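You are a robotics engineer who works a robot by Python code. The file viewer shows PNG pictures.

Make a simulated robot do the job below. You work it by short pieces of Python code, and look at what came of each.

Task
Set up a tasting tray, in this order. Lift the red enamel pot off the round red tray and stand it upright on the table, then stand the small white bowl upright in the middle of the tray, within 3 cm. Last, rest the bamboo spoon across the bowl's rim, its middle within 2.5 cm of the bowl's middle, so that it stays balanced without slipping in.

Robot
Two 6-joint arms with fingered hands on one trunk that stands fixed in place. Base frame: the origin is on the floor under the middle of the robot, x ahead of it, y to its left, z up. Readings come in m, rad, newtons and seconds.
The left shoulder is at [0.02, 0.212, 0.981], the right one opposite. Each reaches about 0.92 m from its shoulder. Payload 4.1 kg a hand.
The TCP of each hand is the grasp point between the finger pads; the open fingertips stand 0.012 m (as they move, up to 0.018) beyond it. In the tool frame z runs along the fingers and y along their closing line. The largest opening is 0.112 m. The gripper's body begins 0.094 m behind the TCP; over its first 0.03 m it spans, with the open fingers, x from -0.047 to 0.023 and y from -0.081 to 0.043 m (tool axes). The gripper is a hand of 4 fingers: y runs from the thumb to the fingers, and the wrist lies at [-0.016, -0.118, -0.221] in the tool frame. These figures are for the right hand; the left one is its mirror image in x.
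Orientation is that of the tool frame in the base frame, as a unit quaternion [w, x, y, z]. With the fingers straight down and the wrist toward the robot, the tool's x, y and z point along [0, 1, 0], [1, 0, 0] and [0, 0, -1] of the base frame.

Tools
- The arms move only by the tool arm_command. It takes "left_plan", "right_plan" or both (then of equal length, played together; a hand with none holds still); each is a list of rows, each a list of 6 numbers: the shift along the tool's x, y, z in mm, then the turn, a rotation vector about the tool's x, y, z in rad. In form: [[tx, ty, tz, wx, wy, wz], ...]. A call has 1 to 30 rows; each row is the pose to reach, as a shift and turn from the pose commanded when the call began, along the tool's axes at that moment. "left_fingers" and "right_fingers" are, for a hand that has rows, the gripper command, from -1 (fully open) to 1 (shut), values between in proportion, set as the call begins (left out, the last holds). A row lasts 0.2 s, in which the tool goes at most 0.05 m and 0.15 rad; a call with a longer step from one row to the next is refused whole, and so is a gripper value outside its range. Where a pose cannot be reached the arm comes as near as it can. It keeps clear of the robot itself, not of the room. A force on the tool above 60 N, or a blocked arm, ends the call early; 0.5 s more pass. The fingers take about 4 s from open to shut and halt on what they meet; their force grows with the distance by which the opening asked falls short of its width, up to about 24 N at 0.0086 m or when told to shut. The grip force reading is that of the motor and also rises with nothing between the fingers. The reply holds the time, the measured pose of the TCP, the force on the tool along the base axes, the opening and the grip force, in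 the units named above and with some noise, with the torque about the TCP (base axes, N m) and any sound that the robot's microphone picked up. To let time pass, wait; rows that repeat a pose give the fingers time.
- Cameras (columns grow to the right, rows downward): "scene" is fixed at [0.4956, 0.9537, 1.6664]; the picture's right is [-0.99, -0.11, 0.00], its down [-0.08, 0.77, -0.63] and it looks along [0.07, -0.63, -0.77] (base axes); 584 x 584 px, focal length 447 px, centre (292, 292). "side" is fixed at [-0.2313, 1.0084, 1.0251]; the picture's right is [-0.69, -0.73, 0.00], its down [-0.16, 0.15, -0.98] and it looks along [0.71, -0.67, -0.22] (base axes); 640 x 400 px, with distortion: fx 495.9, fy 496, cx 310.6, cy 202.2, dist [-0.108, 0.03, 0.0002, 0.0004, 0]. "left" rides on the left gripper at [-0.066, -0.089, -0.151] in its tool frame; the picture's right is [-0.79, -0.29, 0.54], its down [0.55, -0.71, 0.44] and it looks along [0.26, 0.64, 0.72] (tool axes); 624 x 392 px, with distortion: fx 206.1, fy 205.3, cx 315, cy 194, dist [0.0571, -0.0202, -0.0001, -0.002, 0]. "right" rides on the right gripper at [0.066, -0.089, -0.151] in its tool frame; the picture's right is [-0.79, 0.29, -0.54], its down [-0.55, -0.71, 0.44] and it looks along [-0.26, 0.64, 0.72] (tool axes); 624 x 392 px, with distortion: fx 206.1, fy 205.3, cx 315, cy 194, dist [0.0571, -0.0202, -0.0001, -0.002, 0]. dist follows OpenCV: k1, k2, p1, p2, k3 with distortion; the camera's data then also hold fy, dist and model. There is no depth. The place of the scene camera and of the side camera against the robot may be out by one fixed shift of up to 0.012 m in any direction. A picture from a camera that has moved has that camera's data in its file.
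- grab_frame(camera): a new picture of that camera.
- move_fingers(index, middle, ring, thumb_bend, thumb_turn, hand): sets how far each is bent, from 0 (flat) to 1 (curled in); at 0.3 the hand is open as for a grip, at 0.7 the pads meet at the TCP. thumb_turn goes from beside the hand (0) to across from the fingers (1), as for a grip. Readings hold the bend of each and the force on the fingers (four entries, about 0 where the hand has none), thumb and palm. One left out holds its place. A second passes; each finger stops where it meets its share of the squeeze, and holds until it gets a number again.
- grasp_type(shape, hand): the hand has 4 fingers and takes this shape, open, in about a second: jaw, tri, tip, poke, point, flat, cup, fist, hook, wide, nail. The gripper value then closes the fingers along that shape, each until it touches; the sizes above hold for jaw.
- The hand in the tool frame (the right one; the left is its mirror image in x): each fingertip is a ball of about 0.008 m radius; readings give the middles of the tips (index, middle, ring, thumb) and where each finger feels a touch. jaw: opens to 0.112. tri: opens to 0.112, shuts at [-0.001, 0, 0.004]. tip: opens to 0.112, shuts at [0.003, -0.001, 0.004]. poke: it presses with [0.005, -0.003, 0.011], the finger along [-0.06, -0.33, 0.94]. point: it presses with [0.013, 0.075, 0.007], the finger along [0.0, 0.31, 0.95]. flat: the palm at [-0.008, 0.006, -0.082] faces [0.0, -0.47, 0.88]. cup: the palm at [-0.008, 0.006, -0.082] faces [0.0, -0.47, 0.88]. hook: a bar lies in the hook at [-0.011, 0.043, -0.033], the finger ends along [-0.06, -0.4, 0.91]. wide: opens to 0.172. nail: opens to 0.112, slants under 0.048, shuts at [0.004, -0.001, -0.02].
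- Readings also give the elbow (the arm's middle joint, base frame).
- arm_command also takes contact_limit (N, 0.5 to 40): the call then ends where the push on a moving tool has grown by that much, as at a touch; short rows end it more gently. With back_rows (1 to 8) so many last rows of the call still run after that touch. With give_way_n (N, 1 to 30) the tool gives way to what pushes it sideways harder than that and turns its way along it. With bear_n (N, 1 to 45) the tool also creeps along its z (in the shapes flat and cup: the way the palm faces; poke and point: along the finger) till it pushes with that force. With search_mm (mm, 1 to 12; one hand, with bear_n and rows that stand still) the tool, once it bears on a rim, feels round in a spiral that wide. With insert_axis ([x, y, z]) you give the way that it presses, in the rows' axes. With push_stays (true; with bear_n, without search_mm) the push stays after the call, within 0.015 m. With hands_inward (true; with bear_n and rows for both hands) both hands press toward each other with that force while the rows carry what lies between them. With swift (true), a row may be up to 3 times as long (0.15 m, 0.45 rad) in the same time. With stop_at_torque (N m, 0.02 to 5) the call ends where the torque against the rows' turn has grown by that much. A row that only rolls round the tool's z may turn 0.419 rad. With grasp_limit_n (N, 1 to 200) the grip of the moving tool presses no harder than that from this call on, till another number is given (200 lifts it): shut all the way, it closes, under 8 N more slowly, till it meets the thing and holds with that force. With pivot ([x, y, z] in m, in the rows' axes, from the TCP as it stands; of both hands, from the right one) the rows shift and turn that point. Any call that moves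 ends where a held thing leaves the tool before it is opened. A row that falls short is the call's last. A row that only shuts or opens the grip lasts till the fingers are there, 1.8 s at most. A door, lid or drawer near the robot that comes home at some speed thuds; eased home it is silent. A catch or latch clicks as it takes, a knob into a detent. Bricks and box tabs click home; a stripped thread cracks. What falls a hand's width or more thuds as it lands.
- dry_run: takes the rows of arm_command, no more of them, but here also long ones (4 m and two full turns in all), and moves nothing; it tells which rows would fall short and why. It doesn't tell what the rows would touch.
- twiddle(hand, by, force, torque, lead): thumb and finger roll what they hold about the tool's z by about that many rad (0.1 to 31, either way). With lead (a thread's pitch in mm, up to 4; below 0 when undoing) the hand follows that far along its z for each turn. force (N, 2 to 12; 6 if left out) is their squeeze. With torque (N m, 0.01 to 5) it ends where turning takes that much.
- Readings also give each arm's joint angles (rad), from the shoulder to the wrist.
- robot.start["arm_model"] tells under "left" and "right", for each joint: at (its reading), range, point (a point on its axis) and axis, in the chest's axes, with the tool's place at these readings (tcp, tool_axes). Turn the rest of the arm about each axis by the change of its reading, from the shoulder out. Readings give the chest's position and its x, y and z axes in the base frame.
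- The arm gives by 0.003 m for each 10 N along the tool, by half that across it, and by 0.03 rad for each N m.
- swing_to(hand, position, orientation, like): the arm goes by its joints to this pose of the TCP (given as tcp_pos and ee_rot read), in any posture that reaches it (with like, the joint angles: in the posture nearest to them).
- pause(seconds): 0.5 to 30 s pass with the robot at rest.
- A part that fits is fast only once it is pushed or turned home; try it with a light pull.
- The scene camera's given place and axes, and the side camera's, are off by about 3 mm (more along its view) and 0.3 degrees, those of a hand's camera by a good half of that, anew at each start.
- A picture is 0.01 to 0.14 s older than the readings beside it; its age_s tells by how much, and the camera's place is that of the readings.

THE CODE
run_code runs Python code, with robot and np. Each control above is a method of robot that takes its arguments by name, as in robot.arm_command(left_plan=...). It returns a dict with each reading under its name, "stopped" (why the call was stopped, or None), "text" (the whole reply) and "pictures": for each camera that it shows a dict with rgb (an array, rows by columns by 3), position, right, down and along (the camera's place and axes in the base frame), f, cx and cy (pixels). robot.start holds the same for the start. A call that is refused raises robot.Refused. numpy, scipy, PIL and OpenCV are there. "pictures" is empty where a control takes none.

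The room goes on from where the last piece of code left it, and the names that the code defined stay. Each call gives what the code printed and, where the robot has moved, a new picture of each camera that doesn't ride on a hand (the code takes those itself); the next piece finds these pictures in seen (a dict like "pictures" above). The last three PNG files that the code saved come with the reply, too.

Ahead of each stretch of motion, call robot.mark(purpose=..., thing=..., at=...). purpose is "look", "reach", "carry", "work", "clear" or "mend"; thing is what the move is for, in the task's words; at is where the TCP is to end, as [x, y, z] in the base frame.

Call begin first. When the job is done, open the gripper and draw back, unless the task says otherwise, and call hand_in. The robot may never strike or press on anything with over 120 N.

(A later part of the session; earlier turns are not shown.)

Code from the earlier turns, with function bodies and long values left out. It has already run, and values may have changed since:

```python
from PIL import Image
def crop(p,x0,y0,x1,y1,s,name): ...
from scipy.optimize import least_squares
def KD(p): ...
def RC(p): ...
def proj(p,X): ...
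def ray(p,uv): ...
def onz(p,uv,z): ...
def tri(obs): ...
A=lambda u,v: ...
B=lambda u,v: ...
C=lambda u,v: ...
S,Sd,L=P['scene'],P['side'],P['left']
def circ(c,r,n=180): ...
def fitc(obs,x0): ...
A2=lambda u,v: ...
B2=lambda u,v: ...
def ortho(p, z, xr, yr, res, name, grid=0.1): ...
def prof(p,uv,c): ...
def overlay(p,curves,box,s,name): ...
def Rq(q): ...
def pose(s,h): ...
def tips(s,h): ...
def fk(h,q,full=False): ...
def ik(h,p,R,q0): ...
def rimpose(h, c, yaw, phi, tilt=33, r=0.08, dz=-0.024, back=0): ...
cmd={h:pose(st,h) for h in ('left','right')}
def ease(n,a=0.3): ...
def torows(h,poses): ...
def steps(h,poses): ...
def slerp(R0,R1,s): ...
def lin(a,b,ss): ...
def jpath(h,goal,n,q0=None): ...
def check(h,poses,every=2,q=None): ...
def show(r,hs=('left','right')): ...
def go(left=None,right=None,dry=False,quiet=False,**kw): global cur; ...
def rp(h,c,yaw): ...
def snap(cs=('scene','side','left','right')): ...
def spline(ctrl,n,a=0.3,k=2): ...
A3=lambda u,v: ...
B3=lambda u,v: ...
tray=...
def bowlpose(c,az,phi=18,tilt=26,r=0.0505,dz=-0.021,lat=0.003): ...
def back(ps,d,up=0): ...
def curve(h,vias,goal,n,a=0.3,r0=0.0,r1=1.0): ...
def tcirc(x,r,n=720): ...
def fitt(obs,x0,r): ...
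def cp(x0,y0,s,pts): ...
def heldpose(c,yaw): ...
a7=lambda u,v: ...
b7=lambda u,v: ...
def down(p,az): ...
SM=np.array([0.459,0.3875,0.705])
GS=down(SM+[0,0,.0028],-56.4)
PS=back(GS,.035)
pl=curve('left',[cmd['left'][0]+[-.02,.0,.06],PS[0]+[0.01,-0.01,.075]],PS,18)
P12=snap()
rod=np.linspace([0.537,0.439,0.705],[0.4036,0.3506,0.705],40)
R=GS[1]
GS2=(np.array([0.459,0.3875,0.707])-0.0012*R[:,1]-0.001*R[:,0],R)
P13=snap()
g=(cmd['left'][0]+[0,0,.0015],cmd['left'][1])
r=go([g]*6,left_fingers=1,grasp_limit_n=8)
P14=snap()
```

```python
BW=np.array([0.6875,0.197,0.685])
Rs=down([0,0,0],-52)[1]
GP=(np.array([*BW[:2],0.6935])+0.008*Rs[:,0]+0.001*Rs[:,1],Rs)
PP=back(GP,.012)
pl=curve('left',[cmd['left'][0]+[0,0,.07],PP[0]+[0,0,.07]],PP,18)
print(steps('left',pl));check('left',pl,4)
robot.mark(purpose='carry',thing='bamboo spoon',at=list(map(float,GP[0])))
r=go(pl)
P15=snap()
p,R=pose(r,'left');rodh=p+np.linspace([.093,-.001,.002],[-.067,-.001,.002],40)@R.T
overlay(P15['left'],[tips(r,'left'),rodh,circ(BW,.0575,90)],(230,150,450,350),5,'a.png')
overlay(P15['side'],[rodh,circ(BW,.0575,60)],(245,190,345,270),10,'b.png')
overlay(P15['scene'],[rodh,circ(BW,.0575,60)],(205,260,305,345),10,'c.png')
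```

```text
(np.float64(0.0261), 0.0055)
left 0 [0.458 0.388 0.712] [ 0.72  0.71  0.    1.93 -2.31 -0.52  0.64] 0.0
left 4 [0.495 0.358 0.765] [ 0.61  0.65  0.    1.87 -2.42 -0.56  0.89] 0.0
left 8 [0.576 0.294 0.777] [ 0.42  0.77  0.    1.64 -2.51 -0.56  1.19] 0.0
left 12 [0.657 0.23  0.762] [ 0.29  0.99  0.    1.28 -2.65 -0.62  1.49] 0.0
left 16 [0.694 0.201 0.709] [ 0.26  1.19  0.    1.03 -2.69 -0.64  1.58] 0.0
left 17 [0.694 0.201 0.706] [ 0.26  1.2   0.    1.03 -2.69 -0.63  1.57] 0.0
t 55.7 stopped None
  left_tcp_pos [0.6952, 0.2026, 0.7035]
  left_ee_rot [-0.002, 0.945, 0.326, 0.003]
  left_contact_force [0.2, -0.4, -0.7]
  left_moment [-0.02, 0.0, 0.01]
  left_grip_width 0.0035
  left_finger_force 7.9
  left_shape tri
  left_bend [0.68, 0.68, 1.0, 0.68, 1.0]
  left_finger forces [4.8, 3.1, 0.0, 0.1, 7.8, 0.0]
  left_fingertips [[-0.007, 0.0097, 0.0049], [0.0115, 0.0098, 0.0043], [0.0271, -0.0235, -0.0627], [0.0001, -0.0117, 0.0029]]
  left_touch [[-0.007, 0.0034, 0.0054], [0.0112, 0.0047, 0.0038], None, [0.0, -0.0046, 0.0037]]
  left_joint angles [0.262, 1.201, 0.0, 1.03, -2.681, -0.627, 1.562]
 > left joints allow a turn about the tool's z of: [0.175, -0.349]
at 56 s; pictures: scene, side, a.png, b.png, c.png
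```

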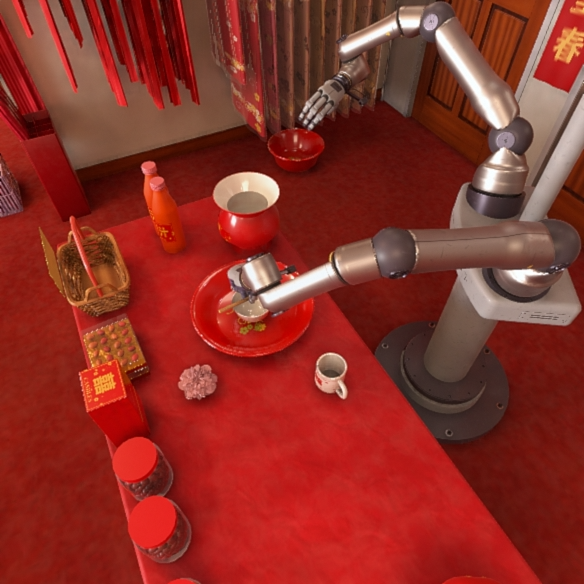

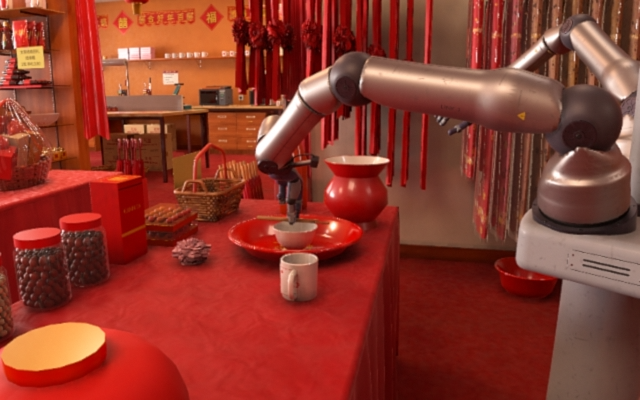

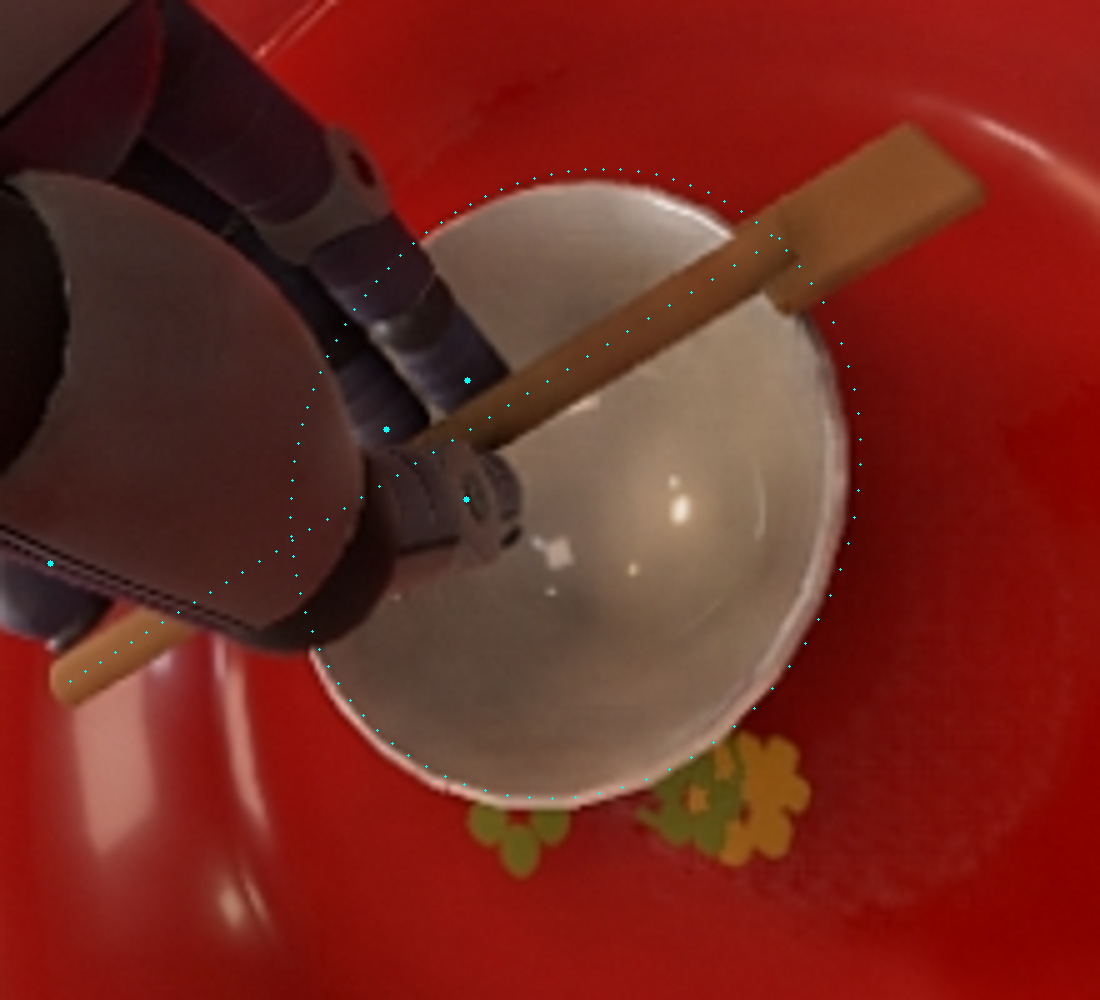

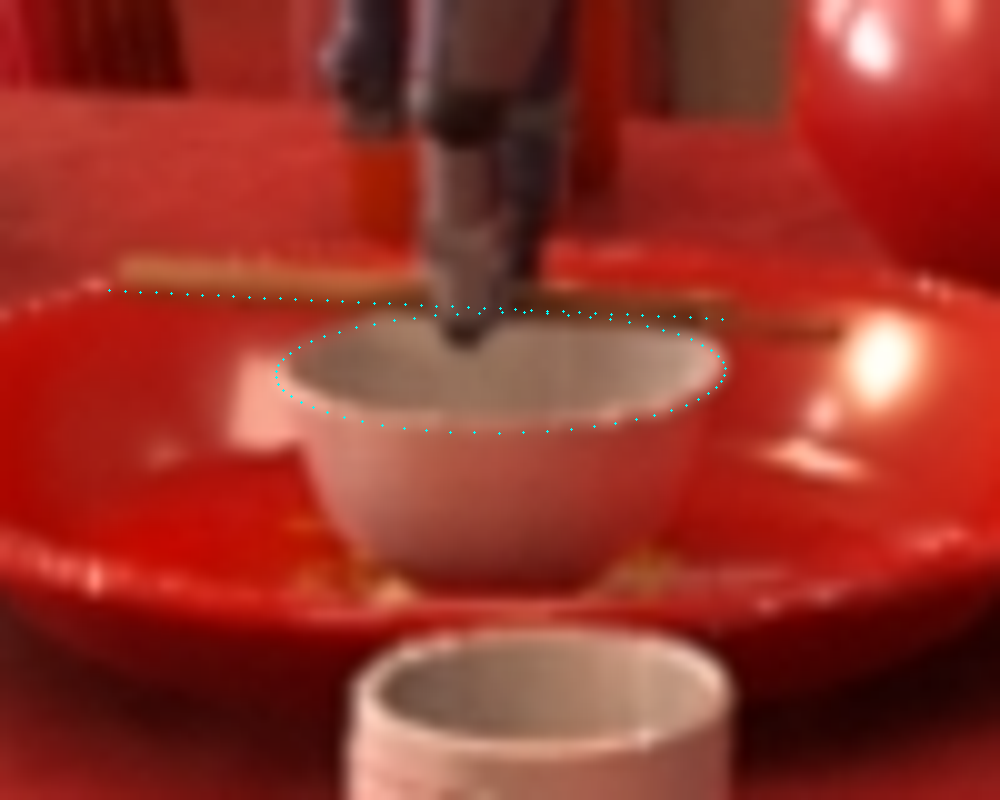

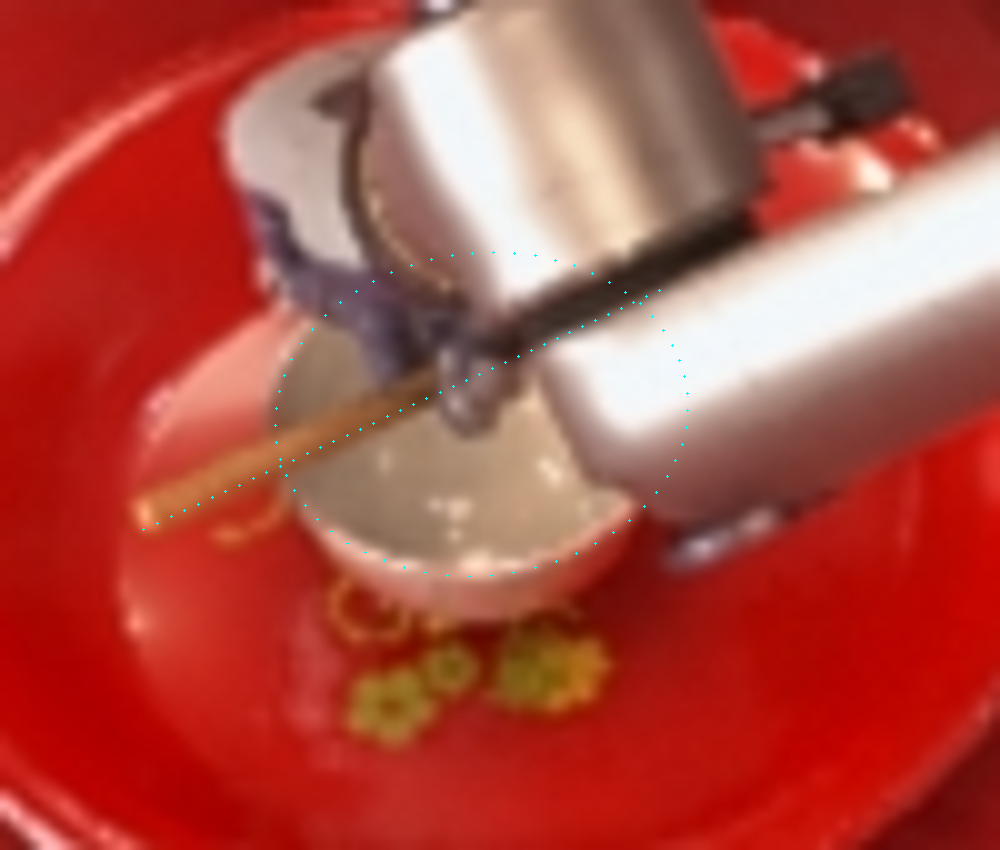

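```python
fb2=fitc([(P15['left'],cp(230,150,5,[(430,238),(590,181),(720,222),(820,340),(851,470),(830,590),(740,727),(540,811),(400,770),(315,660)]))],[*BW,.0575]);print(fb2)
x=onz(P15['left'],cp(230,150,5,[(430,238),(590,181),(720,222),(820,340),(851,470),(830,590),(740,727),(540,811),(400,770),(315,660)]),.685)
s=least_squares(lambda c:np.linalg.norm(x[:,:2]-c[:2],axis=1)-c[2],[.688,.197,.057]).x;print(s,R.T@(p-np.array([*s[:2],.685])))
c0=cmd['left']
rows=[(c0[0]+[0,0.0015*min(1,(i+1)/2),-0.002*(i+1)],c0[1]) for i in range(7)]
r=go(rows,contact_limit=1.2)
P16=snap()
overlay(P16['left'],[tips(r,'left')],(230,150,450,350),5,'a.png')
overlay(P16['side'],[],(245,190,345,270),10,'b.png')
```

```text
(array([0.683 , 0.2015, 0.6938, 0.054 ]), np.float64(0.3775700117781216))
[0.6884 0.1997 0.057 ] [ 0.0073  0.0019 -0.0185]
t 57.7 stopped stopped in row 7 (left hand): the force on the tool changed by as much as was asked; the commanded pose now lies on the row's line, as far along as the tool got
  left_tcp_pos [0.6955, 0.2029, 0.6933]
  left_ee_rot [-0.001, 0.945, 0.326, 0.003]
  left_contact_force [1.5, 0.6, -0.1]
  left_moment [0.02, 0.05, -0.01]
  left_grip_width 0.0035
  left_finger_force 7.6
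  left_shape tri
  left_bend [0.68, 0.68, 1.0, 0.68, 1.0]
  left_finger forces [5.2, 3.0, 0.1, 0.1, 8.2, 0.0]
  left_fingertips [[-0.007, 0.0097, 0.0049], [0.0115, 0.0098, 0.0043], [0.0271, -0.0235, -0.0627], [0.0001, -0.0117, 0.0029]]
  left_touch [[-0.0064, 0.0049, 0.0052], [0.0119, 0.0043, 0.0041], None, [-0.0004, -0.0052, 0.0042]]
  left_joint angles [0.269, 1.22, 0.0, 1.023, -2.67, -0.62, 1.545]
 > left joints allow a turn about the tool's z of: [0.175, -0.349]
 > stopped in row 7 (left hand): the force on the tool changed by as much as was asked; the commanded pose now lies on the row's line, as far along as the tool got
at 58 s; pictures: scene, side, a.png, b.png
```

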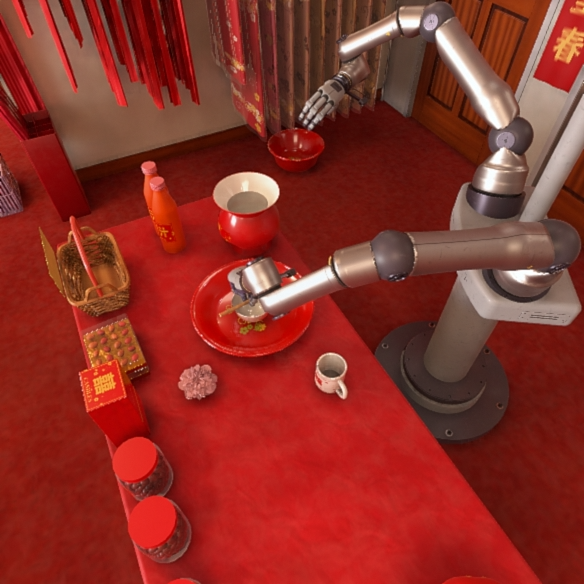

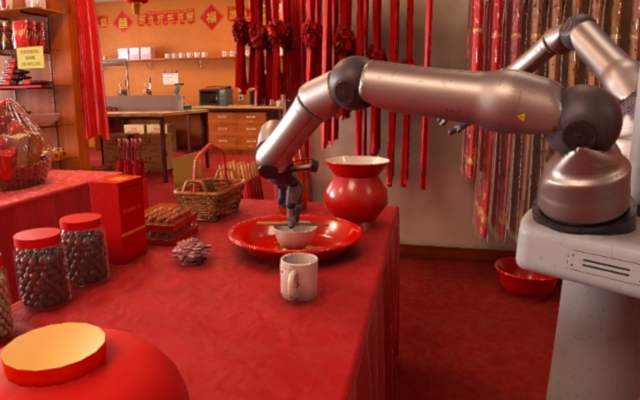

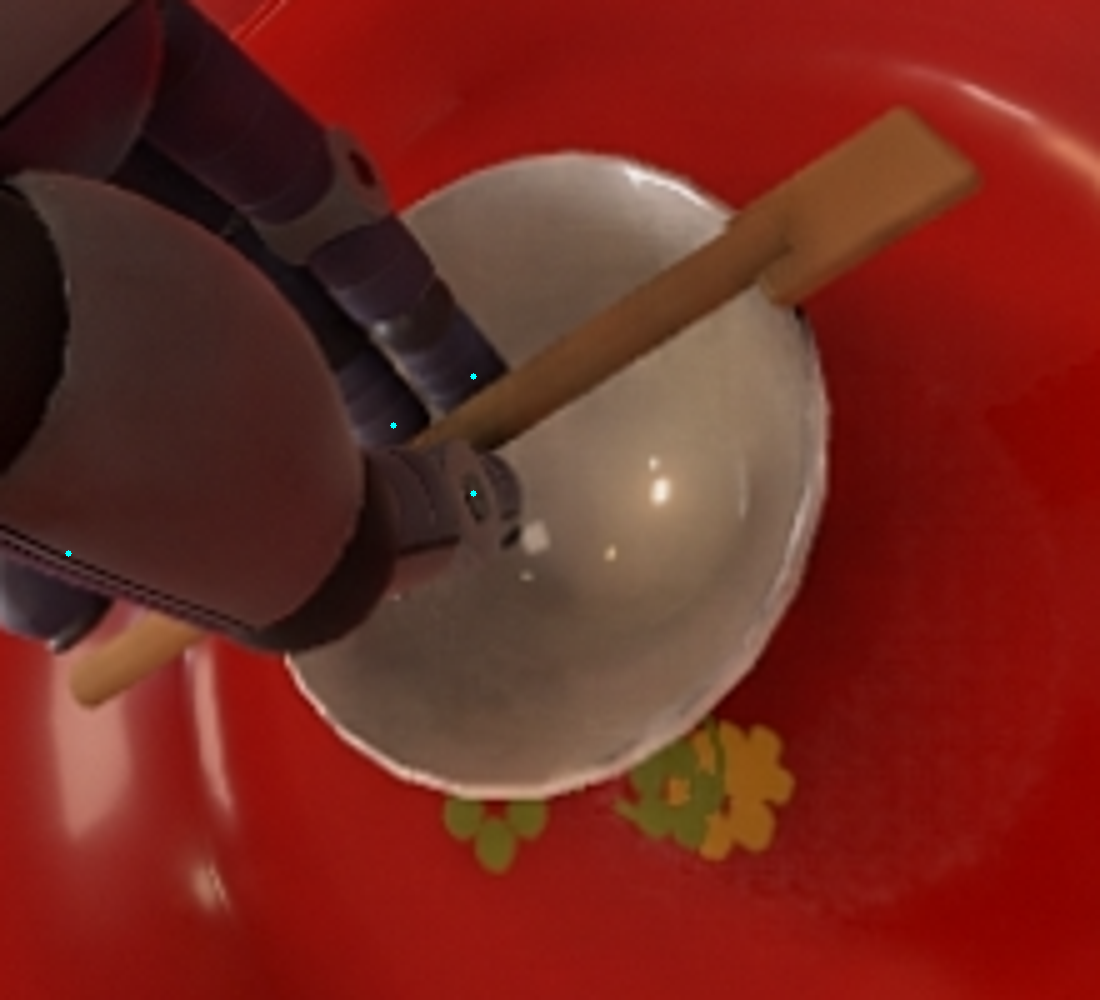

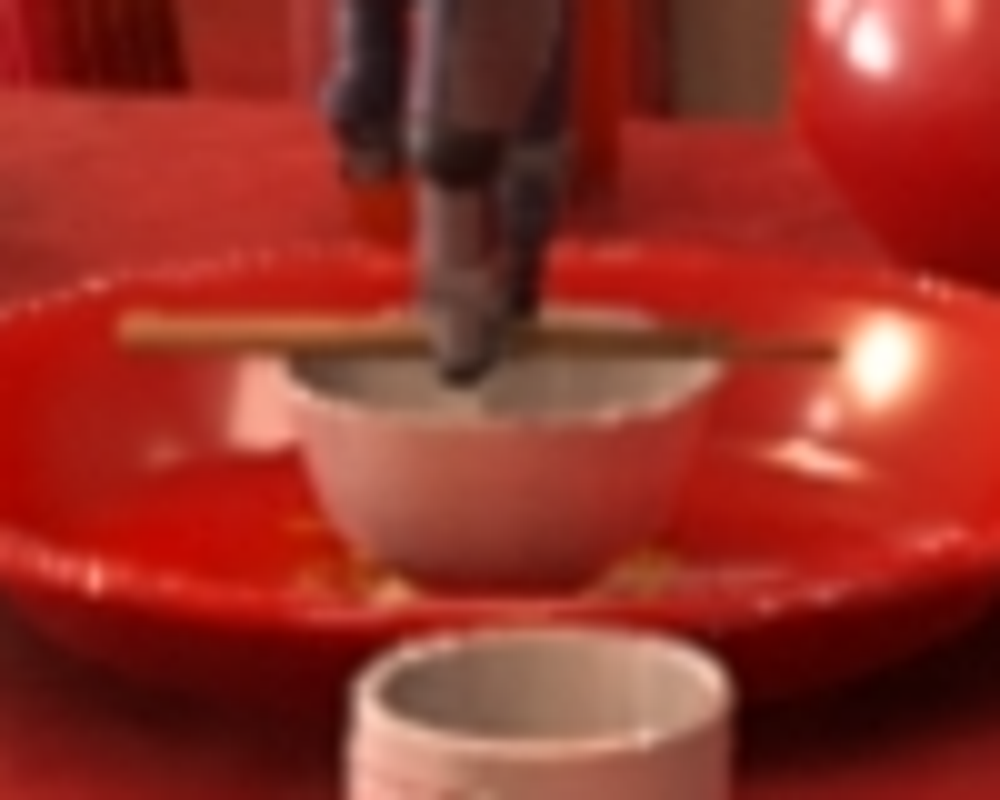

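```python
END=down([0.50,0.36,0.90],-52)
robot.mark(purpose='clear',thing='bamboo spoon',at=list(map(float,END[0])))
r=go([cmd['left']],left_fingers=0.45)
P17=snap()
overlay(P17['left'],[tips(r,'left')],(230,150,450,350),5,'a.png')
overlay(P17['side'],[],(245,190,345,270),10,'b.png')
pl=curve('left',[cmd['left'][0]+[0,0,.05],cmd['left'][0]+[0,0,.13]],END,13)
print(steps('left',pl));check('left',pl,2)
```

```text
t 59.4 stopped None
  left_tcp_pos [0.6955, 0.2029, 0.6932]
  left_ee_rot [-0.001, 0.946, 0.325, 0.003]
  left_contact_force [0.1, -0.2, -0.6]
  left_mean force [0.07, -0.01, 0.12]
  left_moment [0.0, -0.02, 0.02]
  left_grip_width 0.0292
  left_finger_force 0.0
  left_shape tri
  left_bend [0.59, 0.59, 0.94, 0.6, 1.0]
  left_finger forces [0.0, 0.0, 0.0, 0.1, 0.0, 0.0]
  left_fingertips [[-0.007, 0.0232, 0.0037], [0.0114, 0.0232, 0.004], [0.0271, -0.0218, -0.0469], [0.0, -0.0255, 0.0035]]
  left_joint angles [0.269, 1.22, 0.0, 1.023, -2.67, -0.618, 1.545]
 > left joints allow a turn about the tool's z of: [0.175, -0.349]
(np.float64(0.0366), 0.0006)
left 0 [0.696 0.203 0.701] [ 0.26  1.21  0.    1.03 -2.68 -0.62  1.56] 0.0
left 2 [0.696 0.203 0.752] [ 0.24  1.12  0.    1.04 -2.73 -0.69  1.65] 0.0
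left 4 [0.675 0.22  0.813] [ 0.24  0.96  0.    1.15 -2.75 -0.72  1.67] 0.0
left 6 [0.624 0.261 0.845] [ 0.31  0.77  0.    1.41 -2.7  -0.69  1.55] 0.0
left 8 [0.57  0.304 0.871] [ 0.4   0.61  0.    1.59 -2.66 -0.7   1.43] 0.0
left 10 [0.521 0.343 0.892] [ 0.49  0.48  0.    1.71 -2.64 -0.75  1.34] 0.0
left 12 [0.5  0.36 0.9 ] [ 0.54  0.43  0.    1.74 -2.64 -0.79  1.3 ] 0.0
at 59 s; pictures: scene, side, a.png, b.png
```

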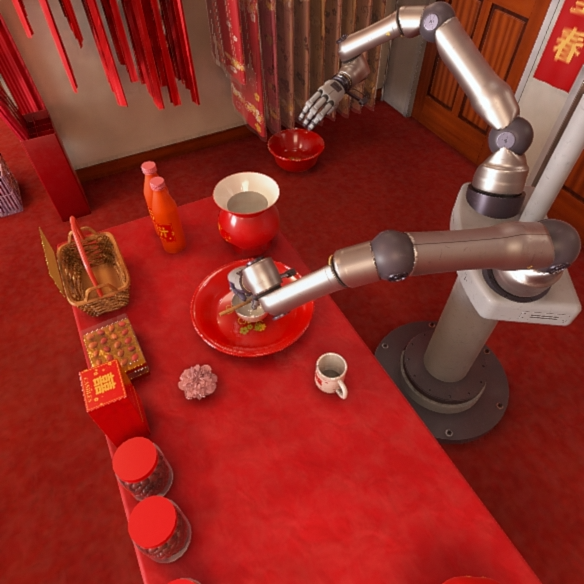

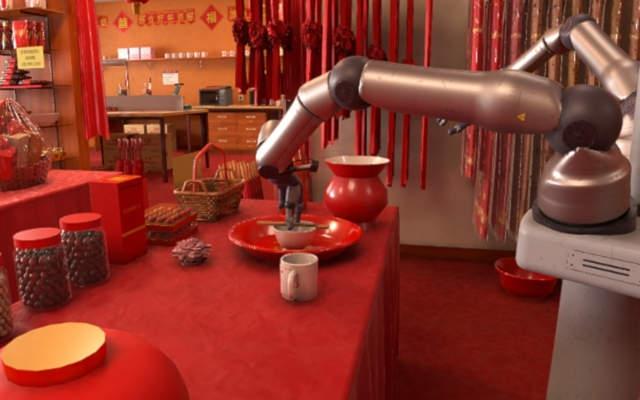

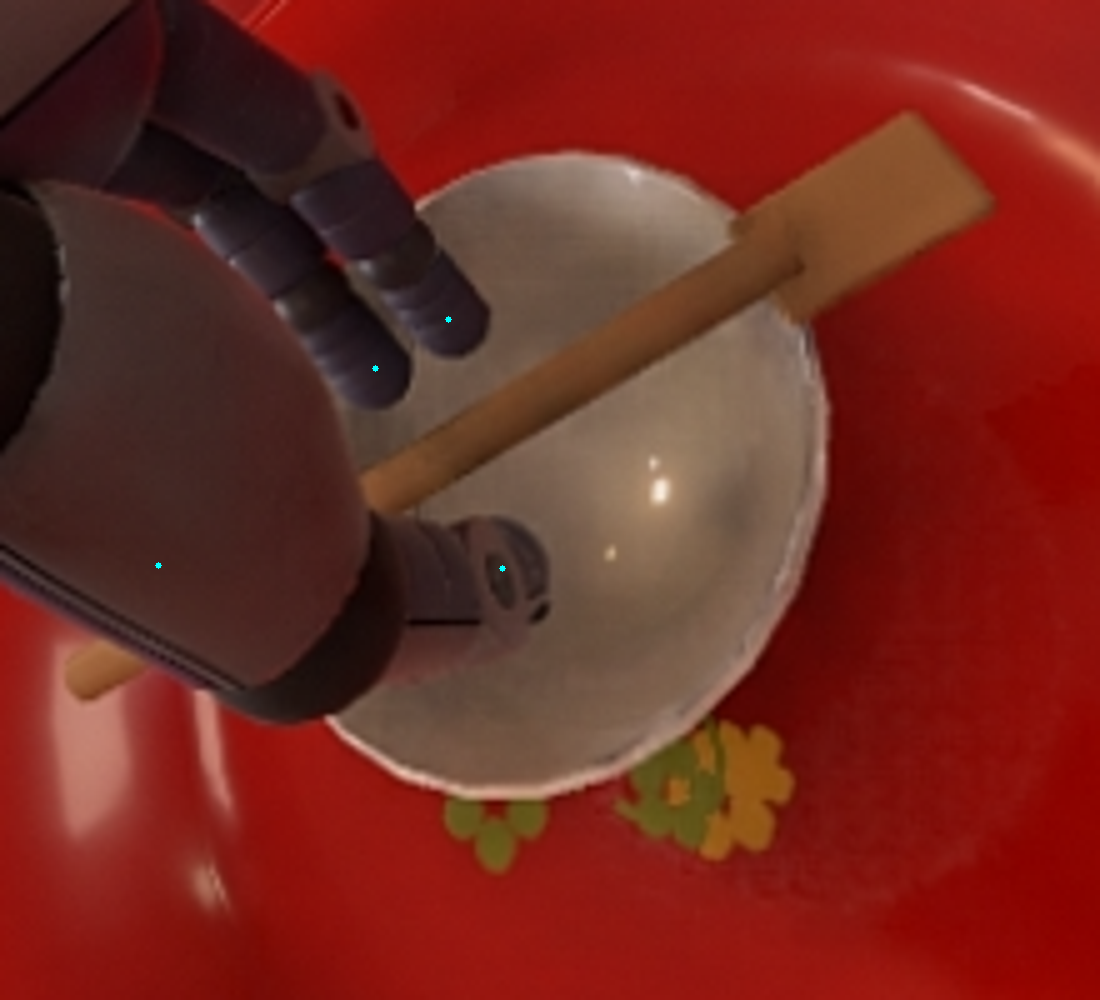

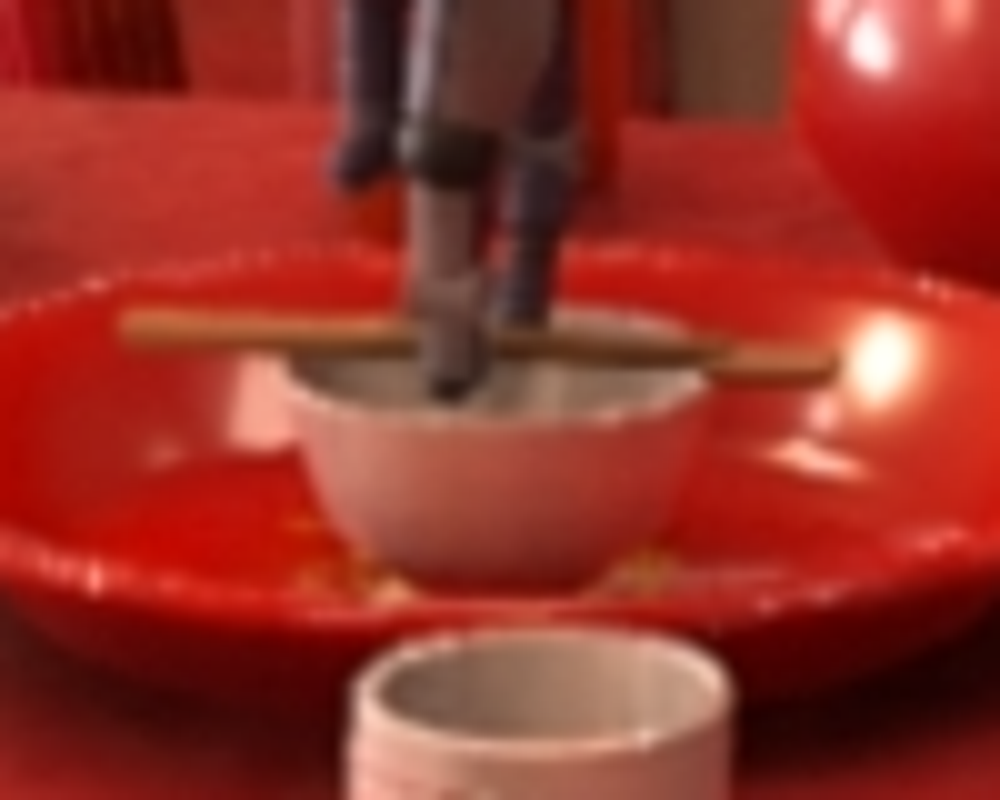

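```python
END=down([0.52,0.36,0.88],-48)
robot.mark(purpose='clear',thing='bamboo spoon',at=list(map(float,END[0])))
pl=curve('left',[cmd['left'][0]+[0,0,.05],cmd['left'][0]+[0,0,.12]],END,13,r0=.3)
r=go(pl,left_fingers=-0.5)
P18=snap()
crop(P18['scene'],180,160,340,370,5,'a.png');crop(P18['side'],215,145,405,305,6,'b.png');crop(P18['left'],0,0,624,392,2,'c.png')
```

```text
t 62.4 stopped None
  left_tcp_pos [0.5191, 0.3603, 0.8808]
  left_ee_rot [-0.001, 0.935, 0.355, -0.002]
  left_contact_force [-1.3, -0.8, -0.1]
  left_moment [0.01, -0.02, 0.02]
  left_grip_width 0.0837
  left_finger_force 0.0
  left_shape tri
  left_bend [0.4, 0.4, 0.94, 0.4, 0.99]
  left_finger forces [0.0, 0.1, 0.1, 0.1, 0.1, 0.1]
  left_fingertips [[-0.0107, 0.0489, 0.0047], [0.0114, 0.0488, 0.0049], [0.0275, -0.0212, -0.0449], [0.0005, -0.0512, 0.003]]
  left_joint angles [0.531, 0.487, 0.0, 1.726, -2.615, -0.714, 1.328]
 > left joints allow a turn about the tool's z of: [0.698, -0.524]
at 62 s; pictures: scene, side, a.png, b.png, c.png
```

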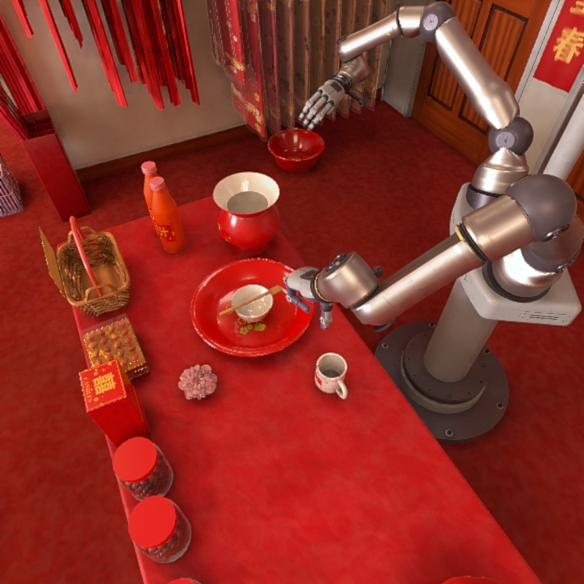

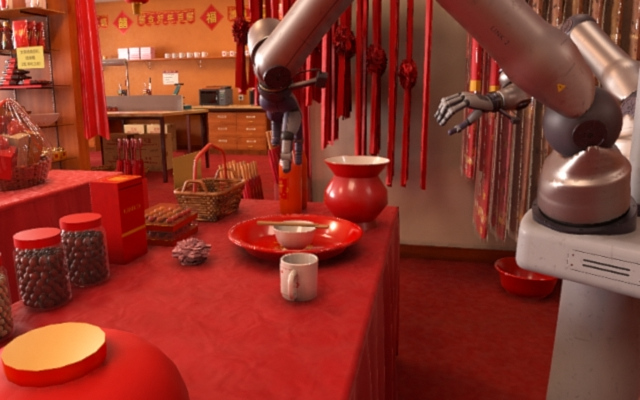

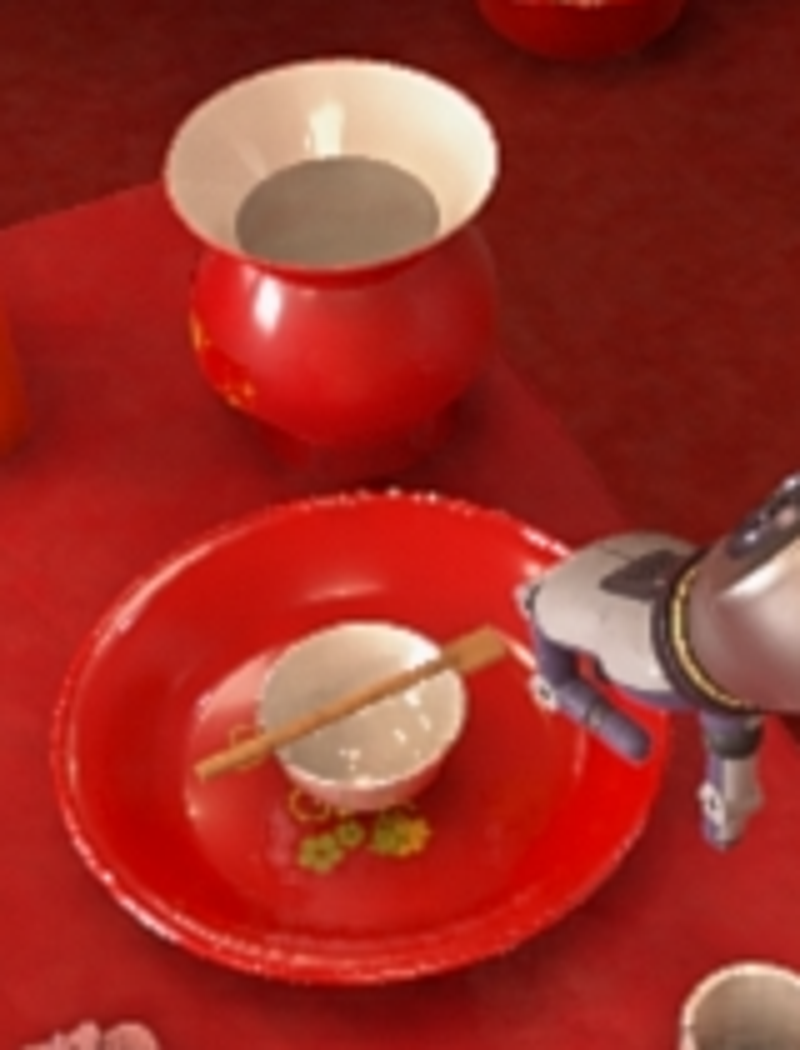

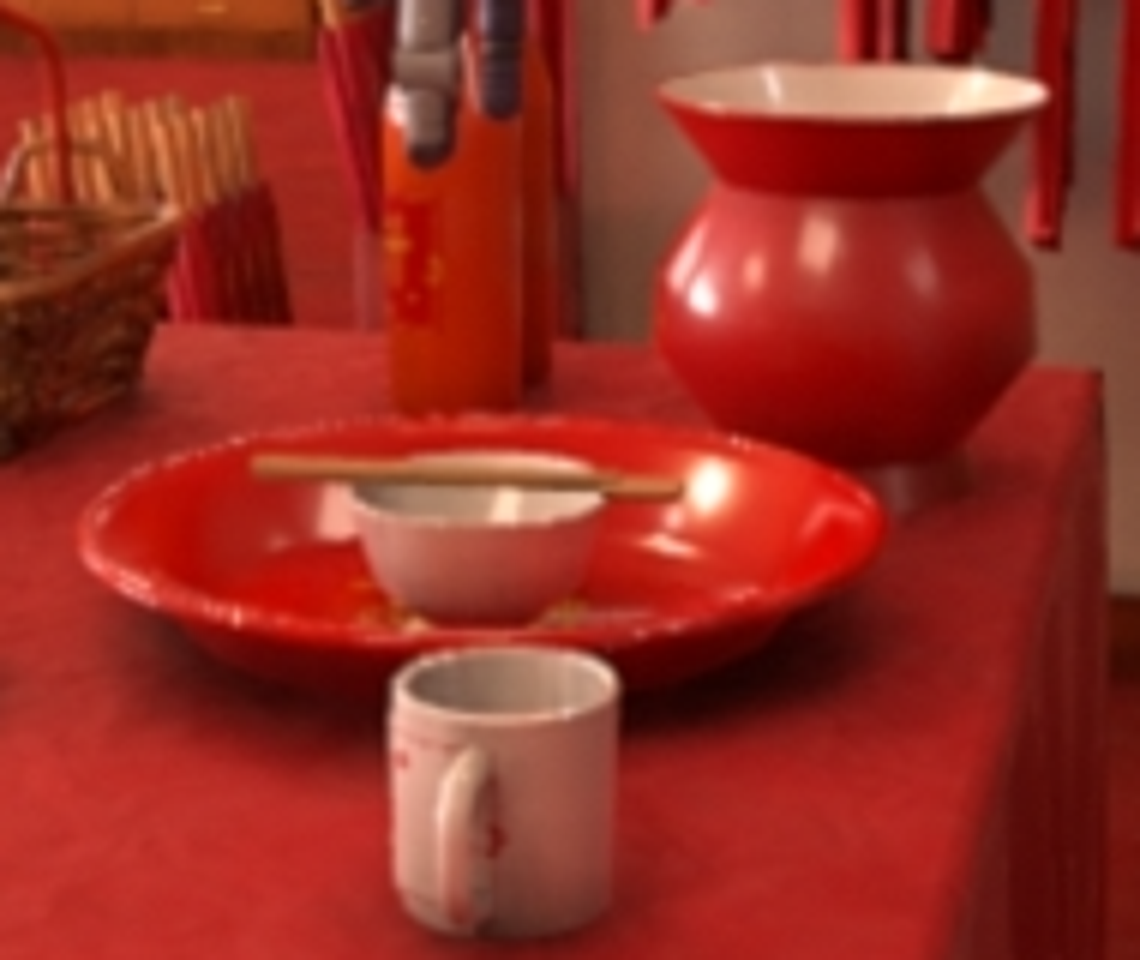

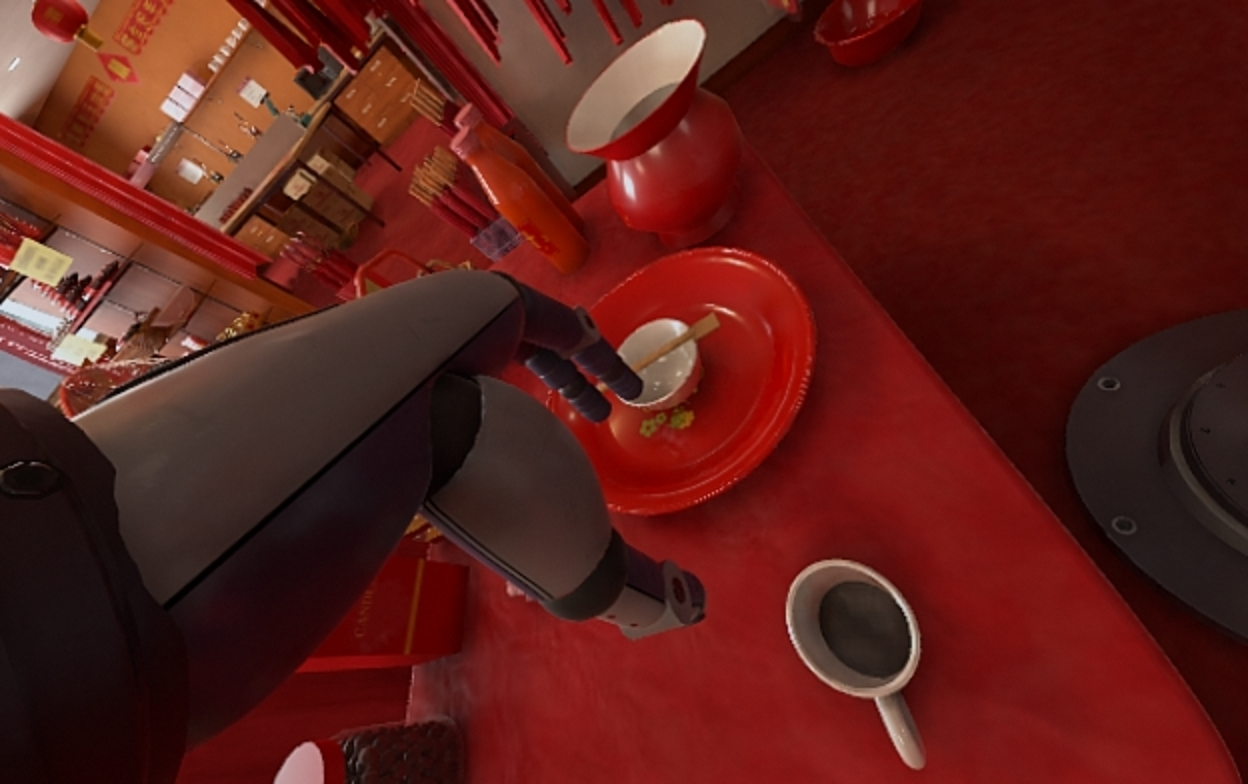

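```python
s_=lambda pts:cp(180,160,5,pts);d_=lambda pts:cp(215,145,6,pts)
S2,D2=P18['scene'],P18['side']
bf=fitc([(S2,s_([(257,705),(362,621),(467,700),(360,785),(290,645),(435,643),(290,765),(435,762)])),(D2,d_([(345,495),(610,490),(480,452),(480,528)]))],[.689,.197,.686,.058])
h=tri([(S2,s_([(196,772)])[0]),(D2,d_([(251,466)])[0])]);b=tri([(S2,s_([(501,640)])[0]),(D2,d_([(682,489)])[0])])
m=(h[0]+b[0])/2
print(bf,h,b)
print('bowl-tray',np.linalg.norm(bf[0][:2]-tray[0][:2]),'spoon-bowl',np.linalg.norm(m[:2]-bf[0][:2]))
d=np.abs(S2['rgb'].astype(int)-S['rgb'].astype(int)).max(2);Image.fromarray(np.clip(d*3,0,255).astype(np.uint8)).resize((876,876)).save('a.png')
```

```text
(array([0.6898, 0.1964, 0.6869, 0.0582]), np.float64(0.2708357846356631)) (array([0.7701, 0.2571, 0.6912]), [array([ 0.1, -0.2]), array([-0.2,  0.1])]) (array([0.6175, 0.1461, 0.6906]), [array([ 0.1, -0.1]), array([-0.2,  0.1])])
bowl-tray 0.0007908052936431013 spoon-bowl 0.006601016356203916
at 62 s; pictures: a.png
```

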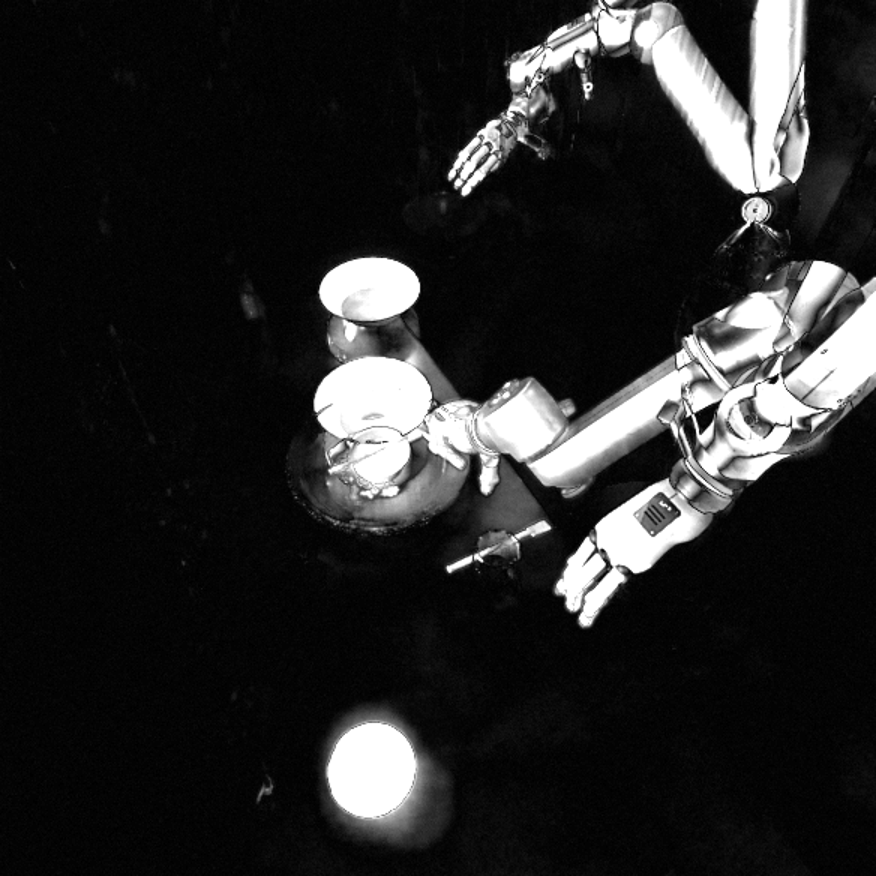

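Request:
hand_in()

```text
Handed in.
```

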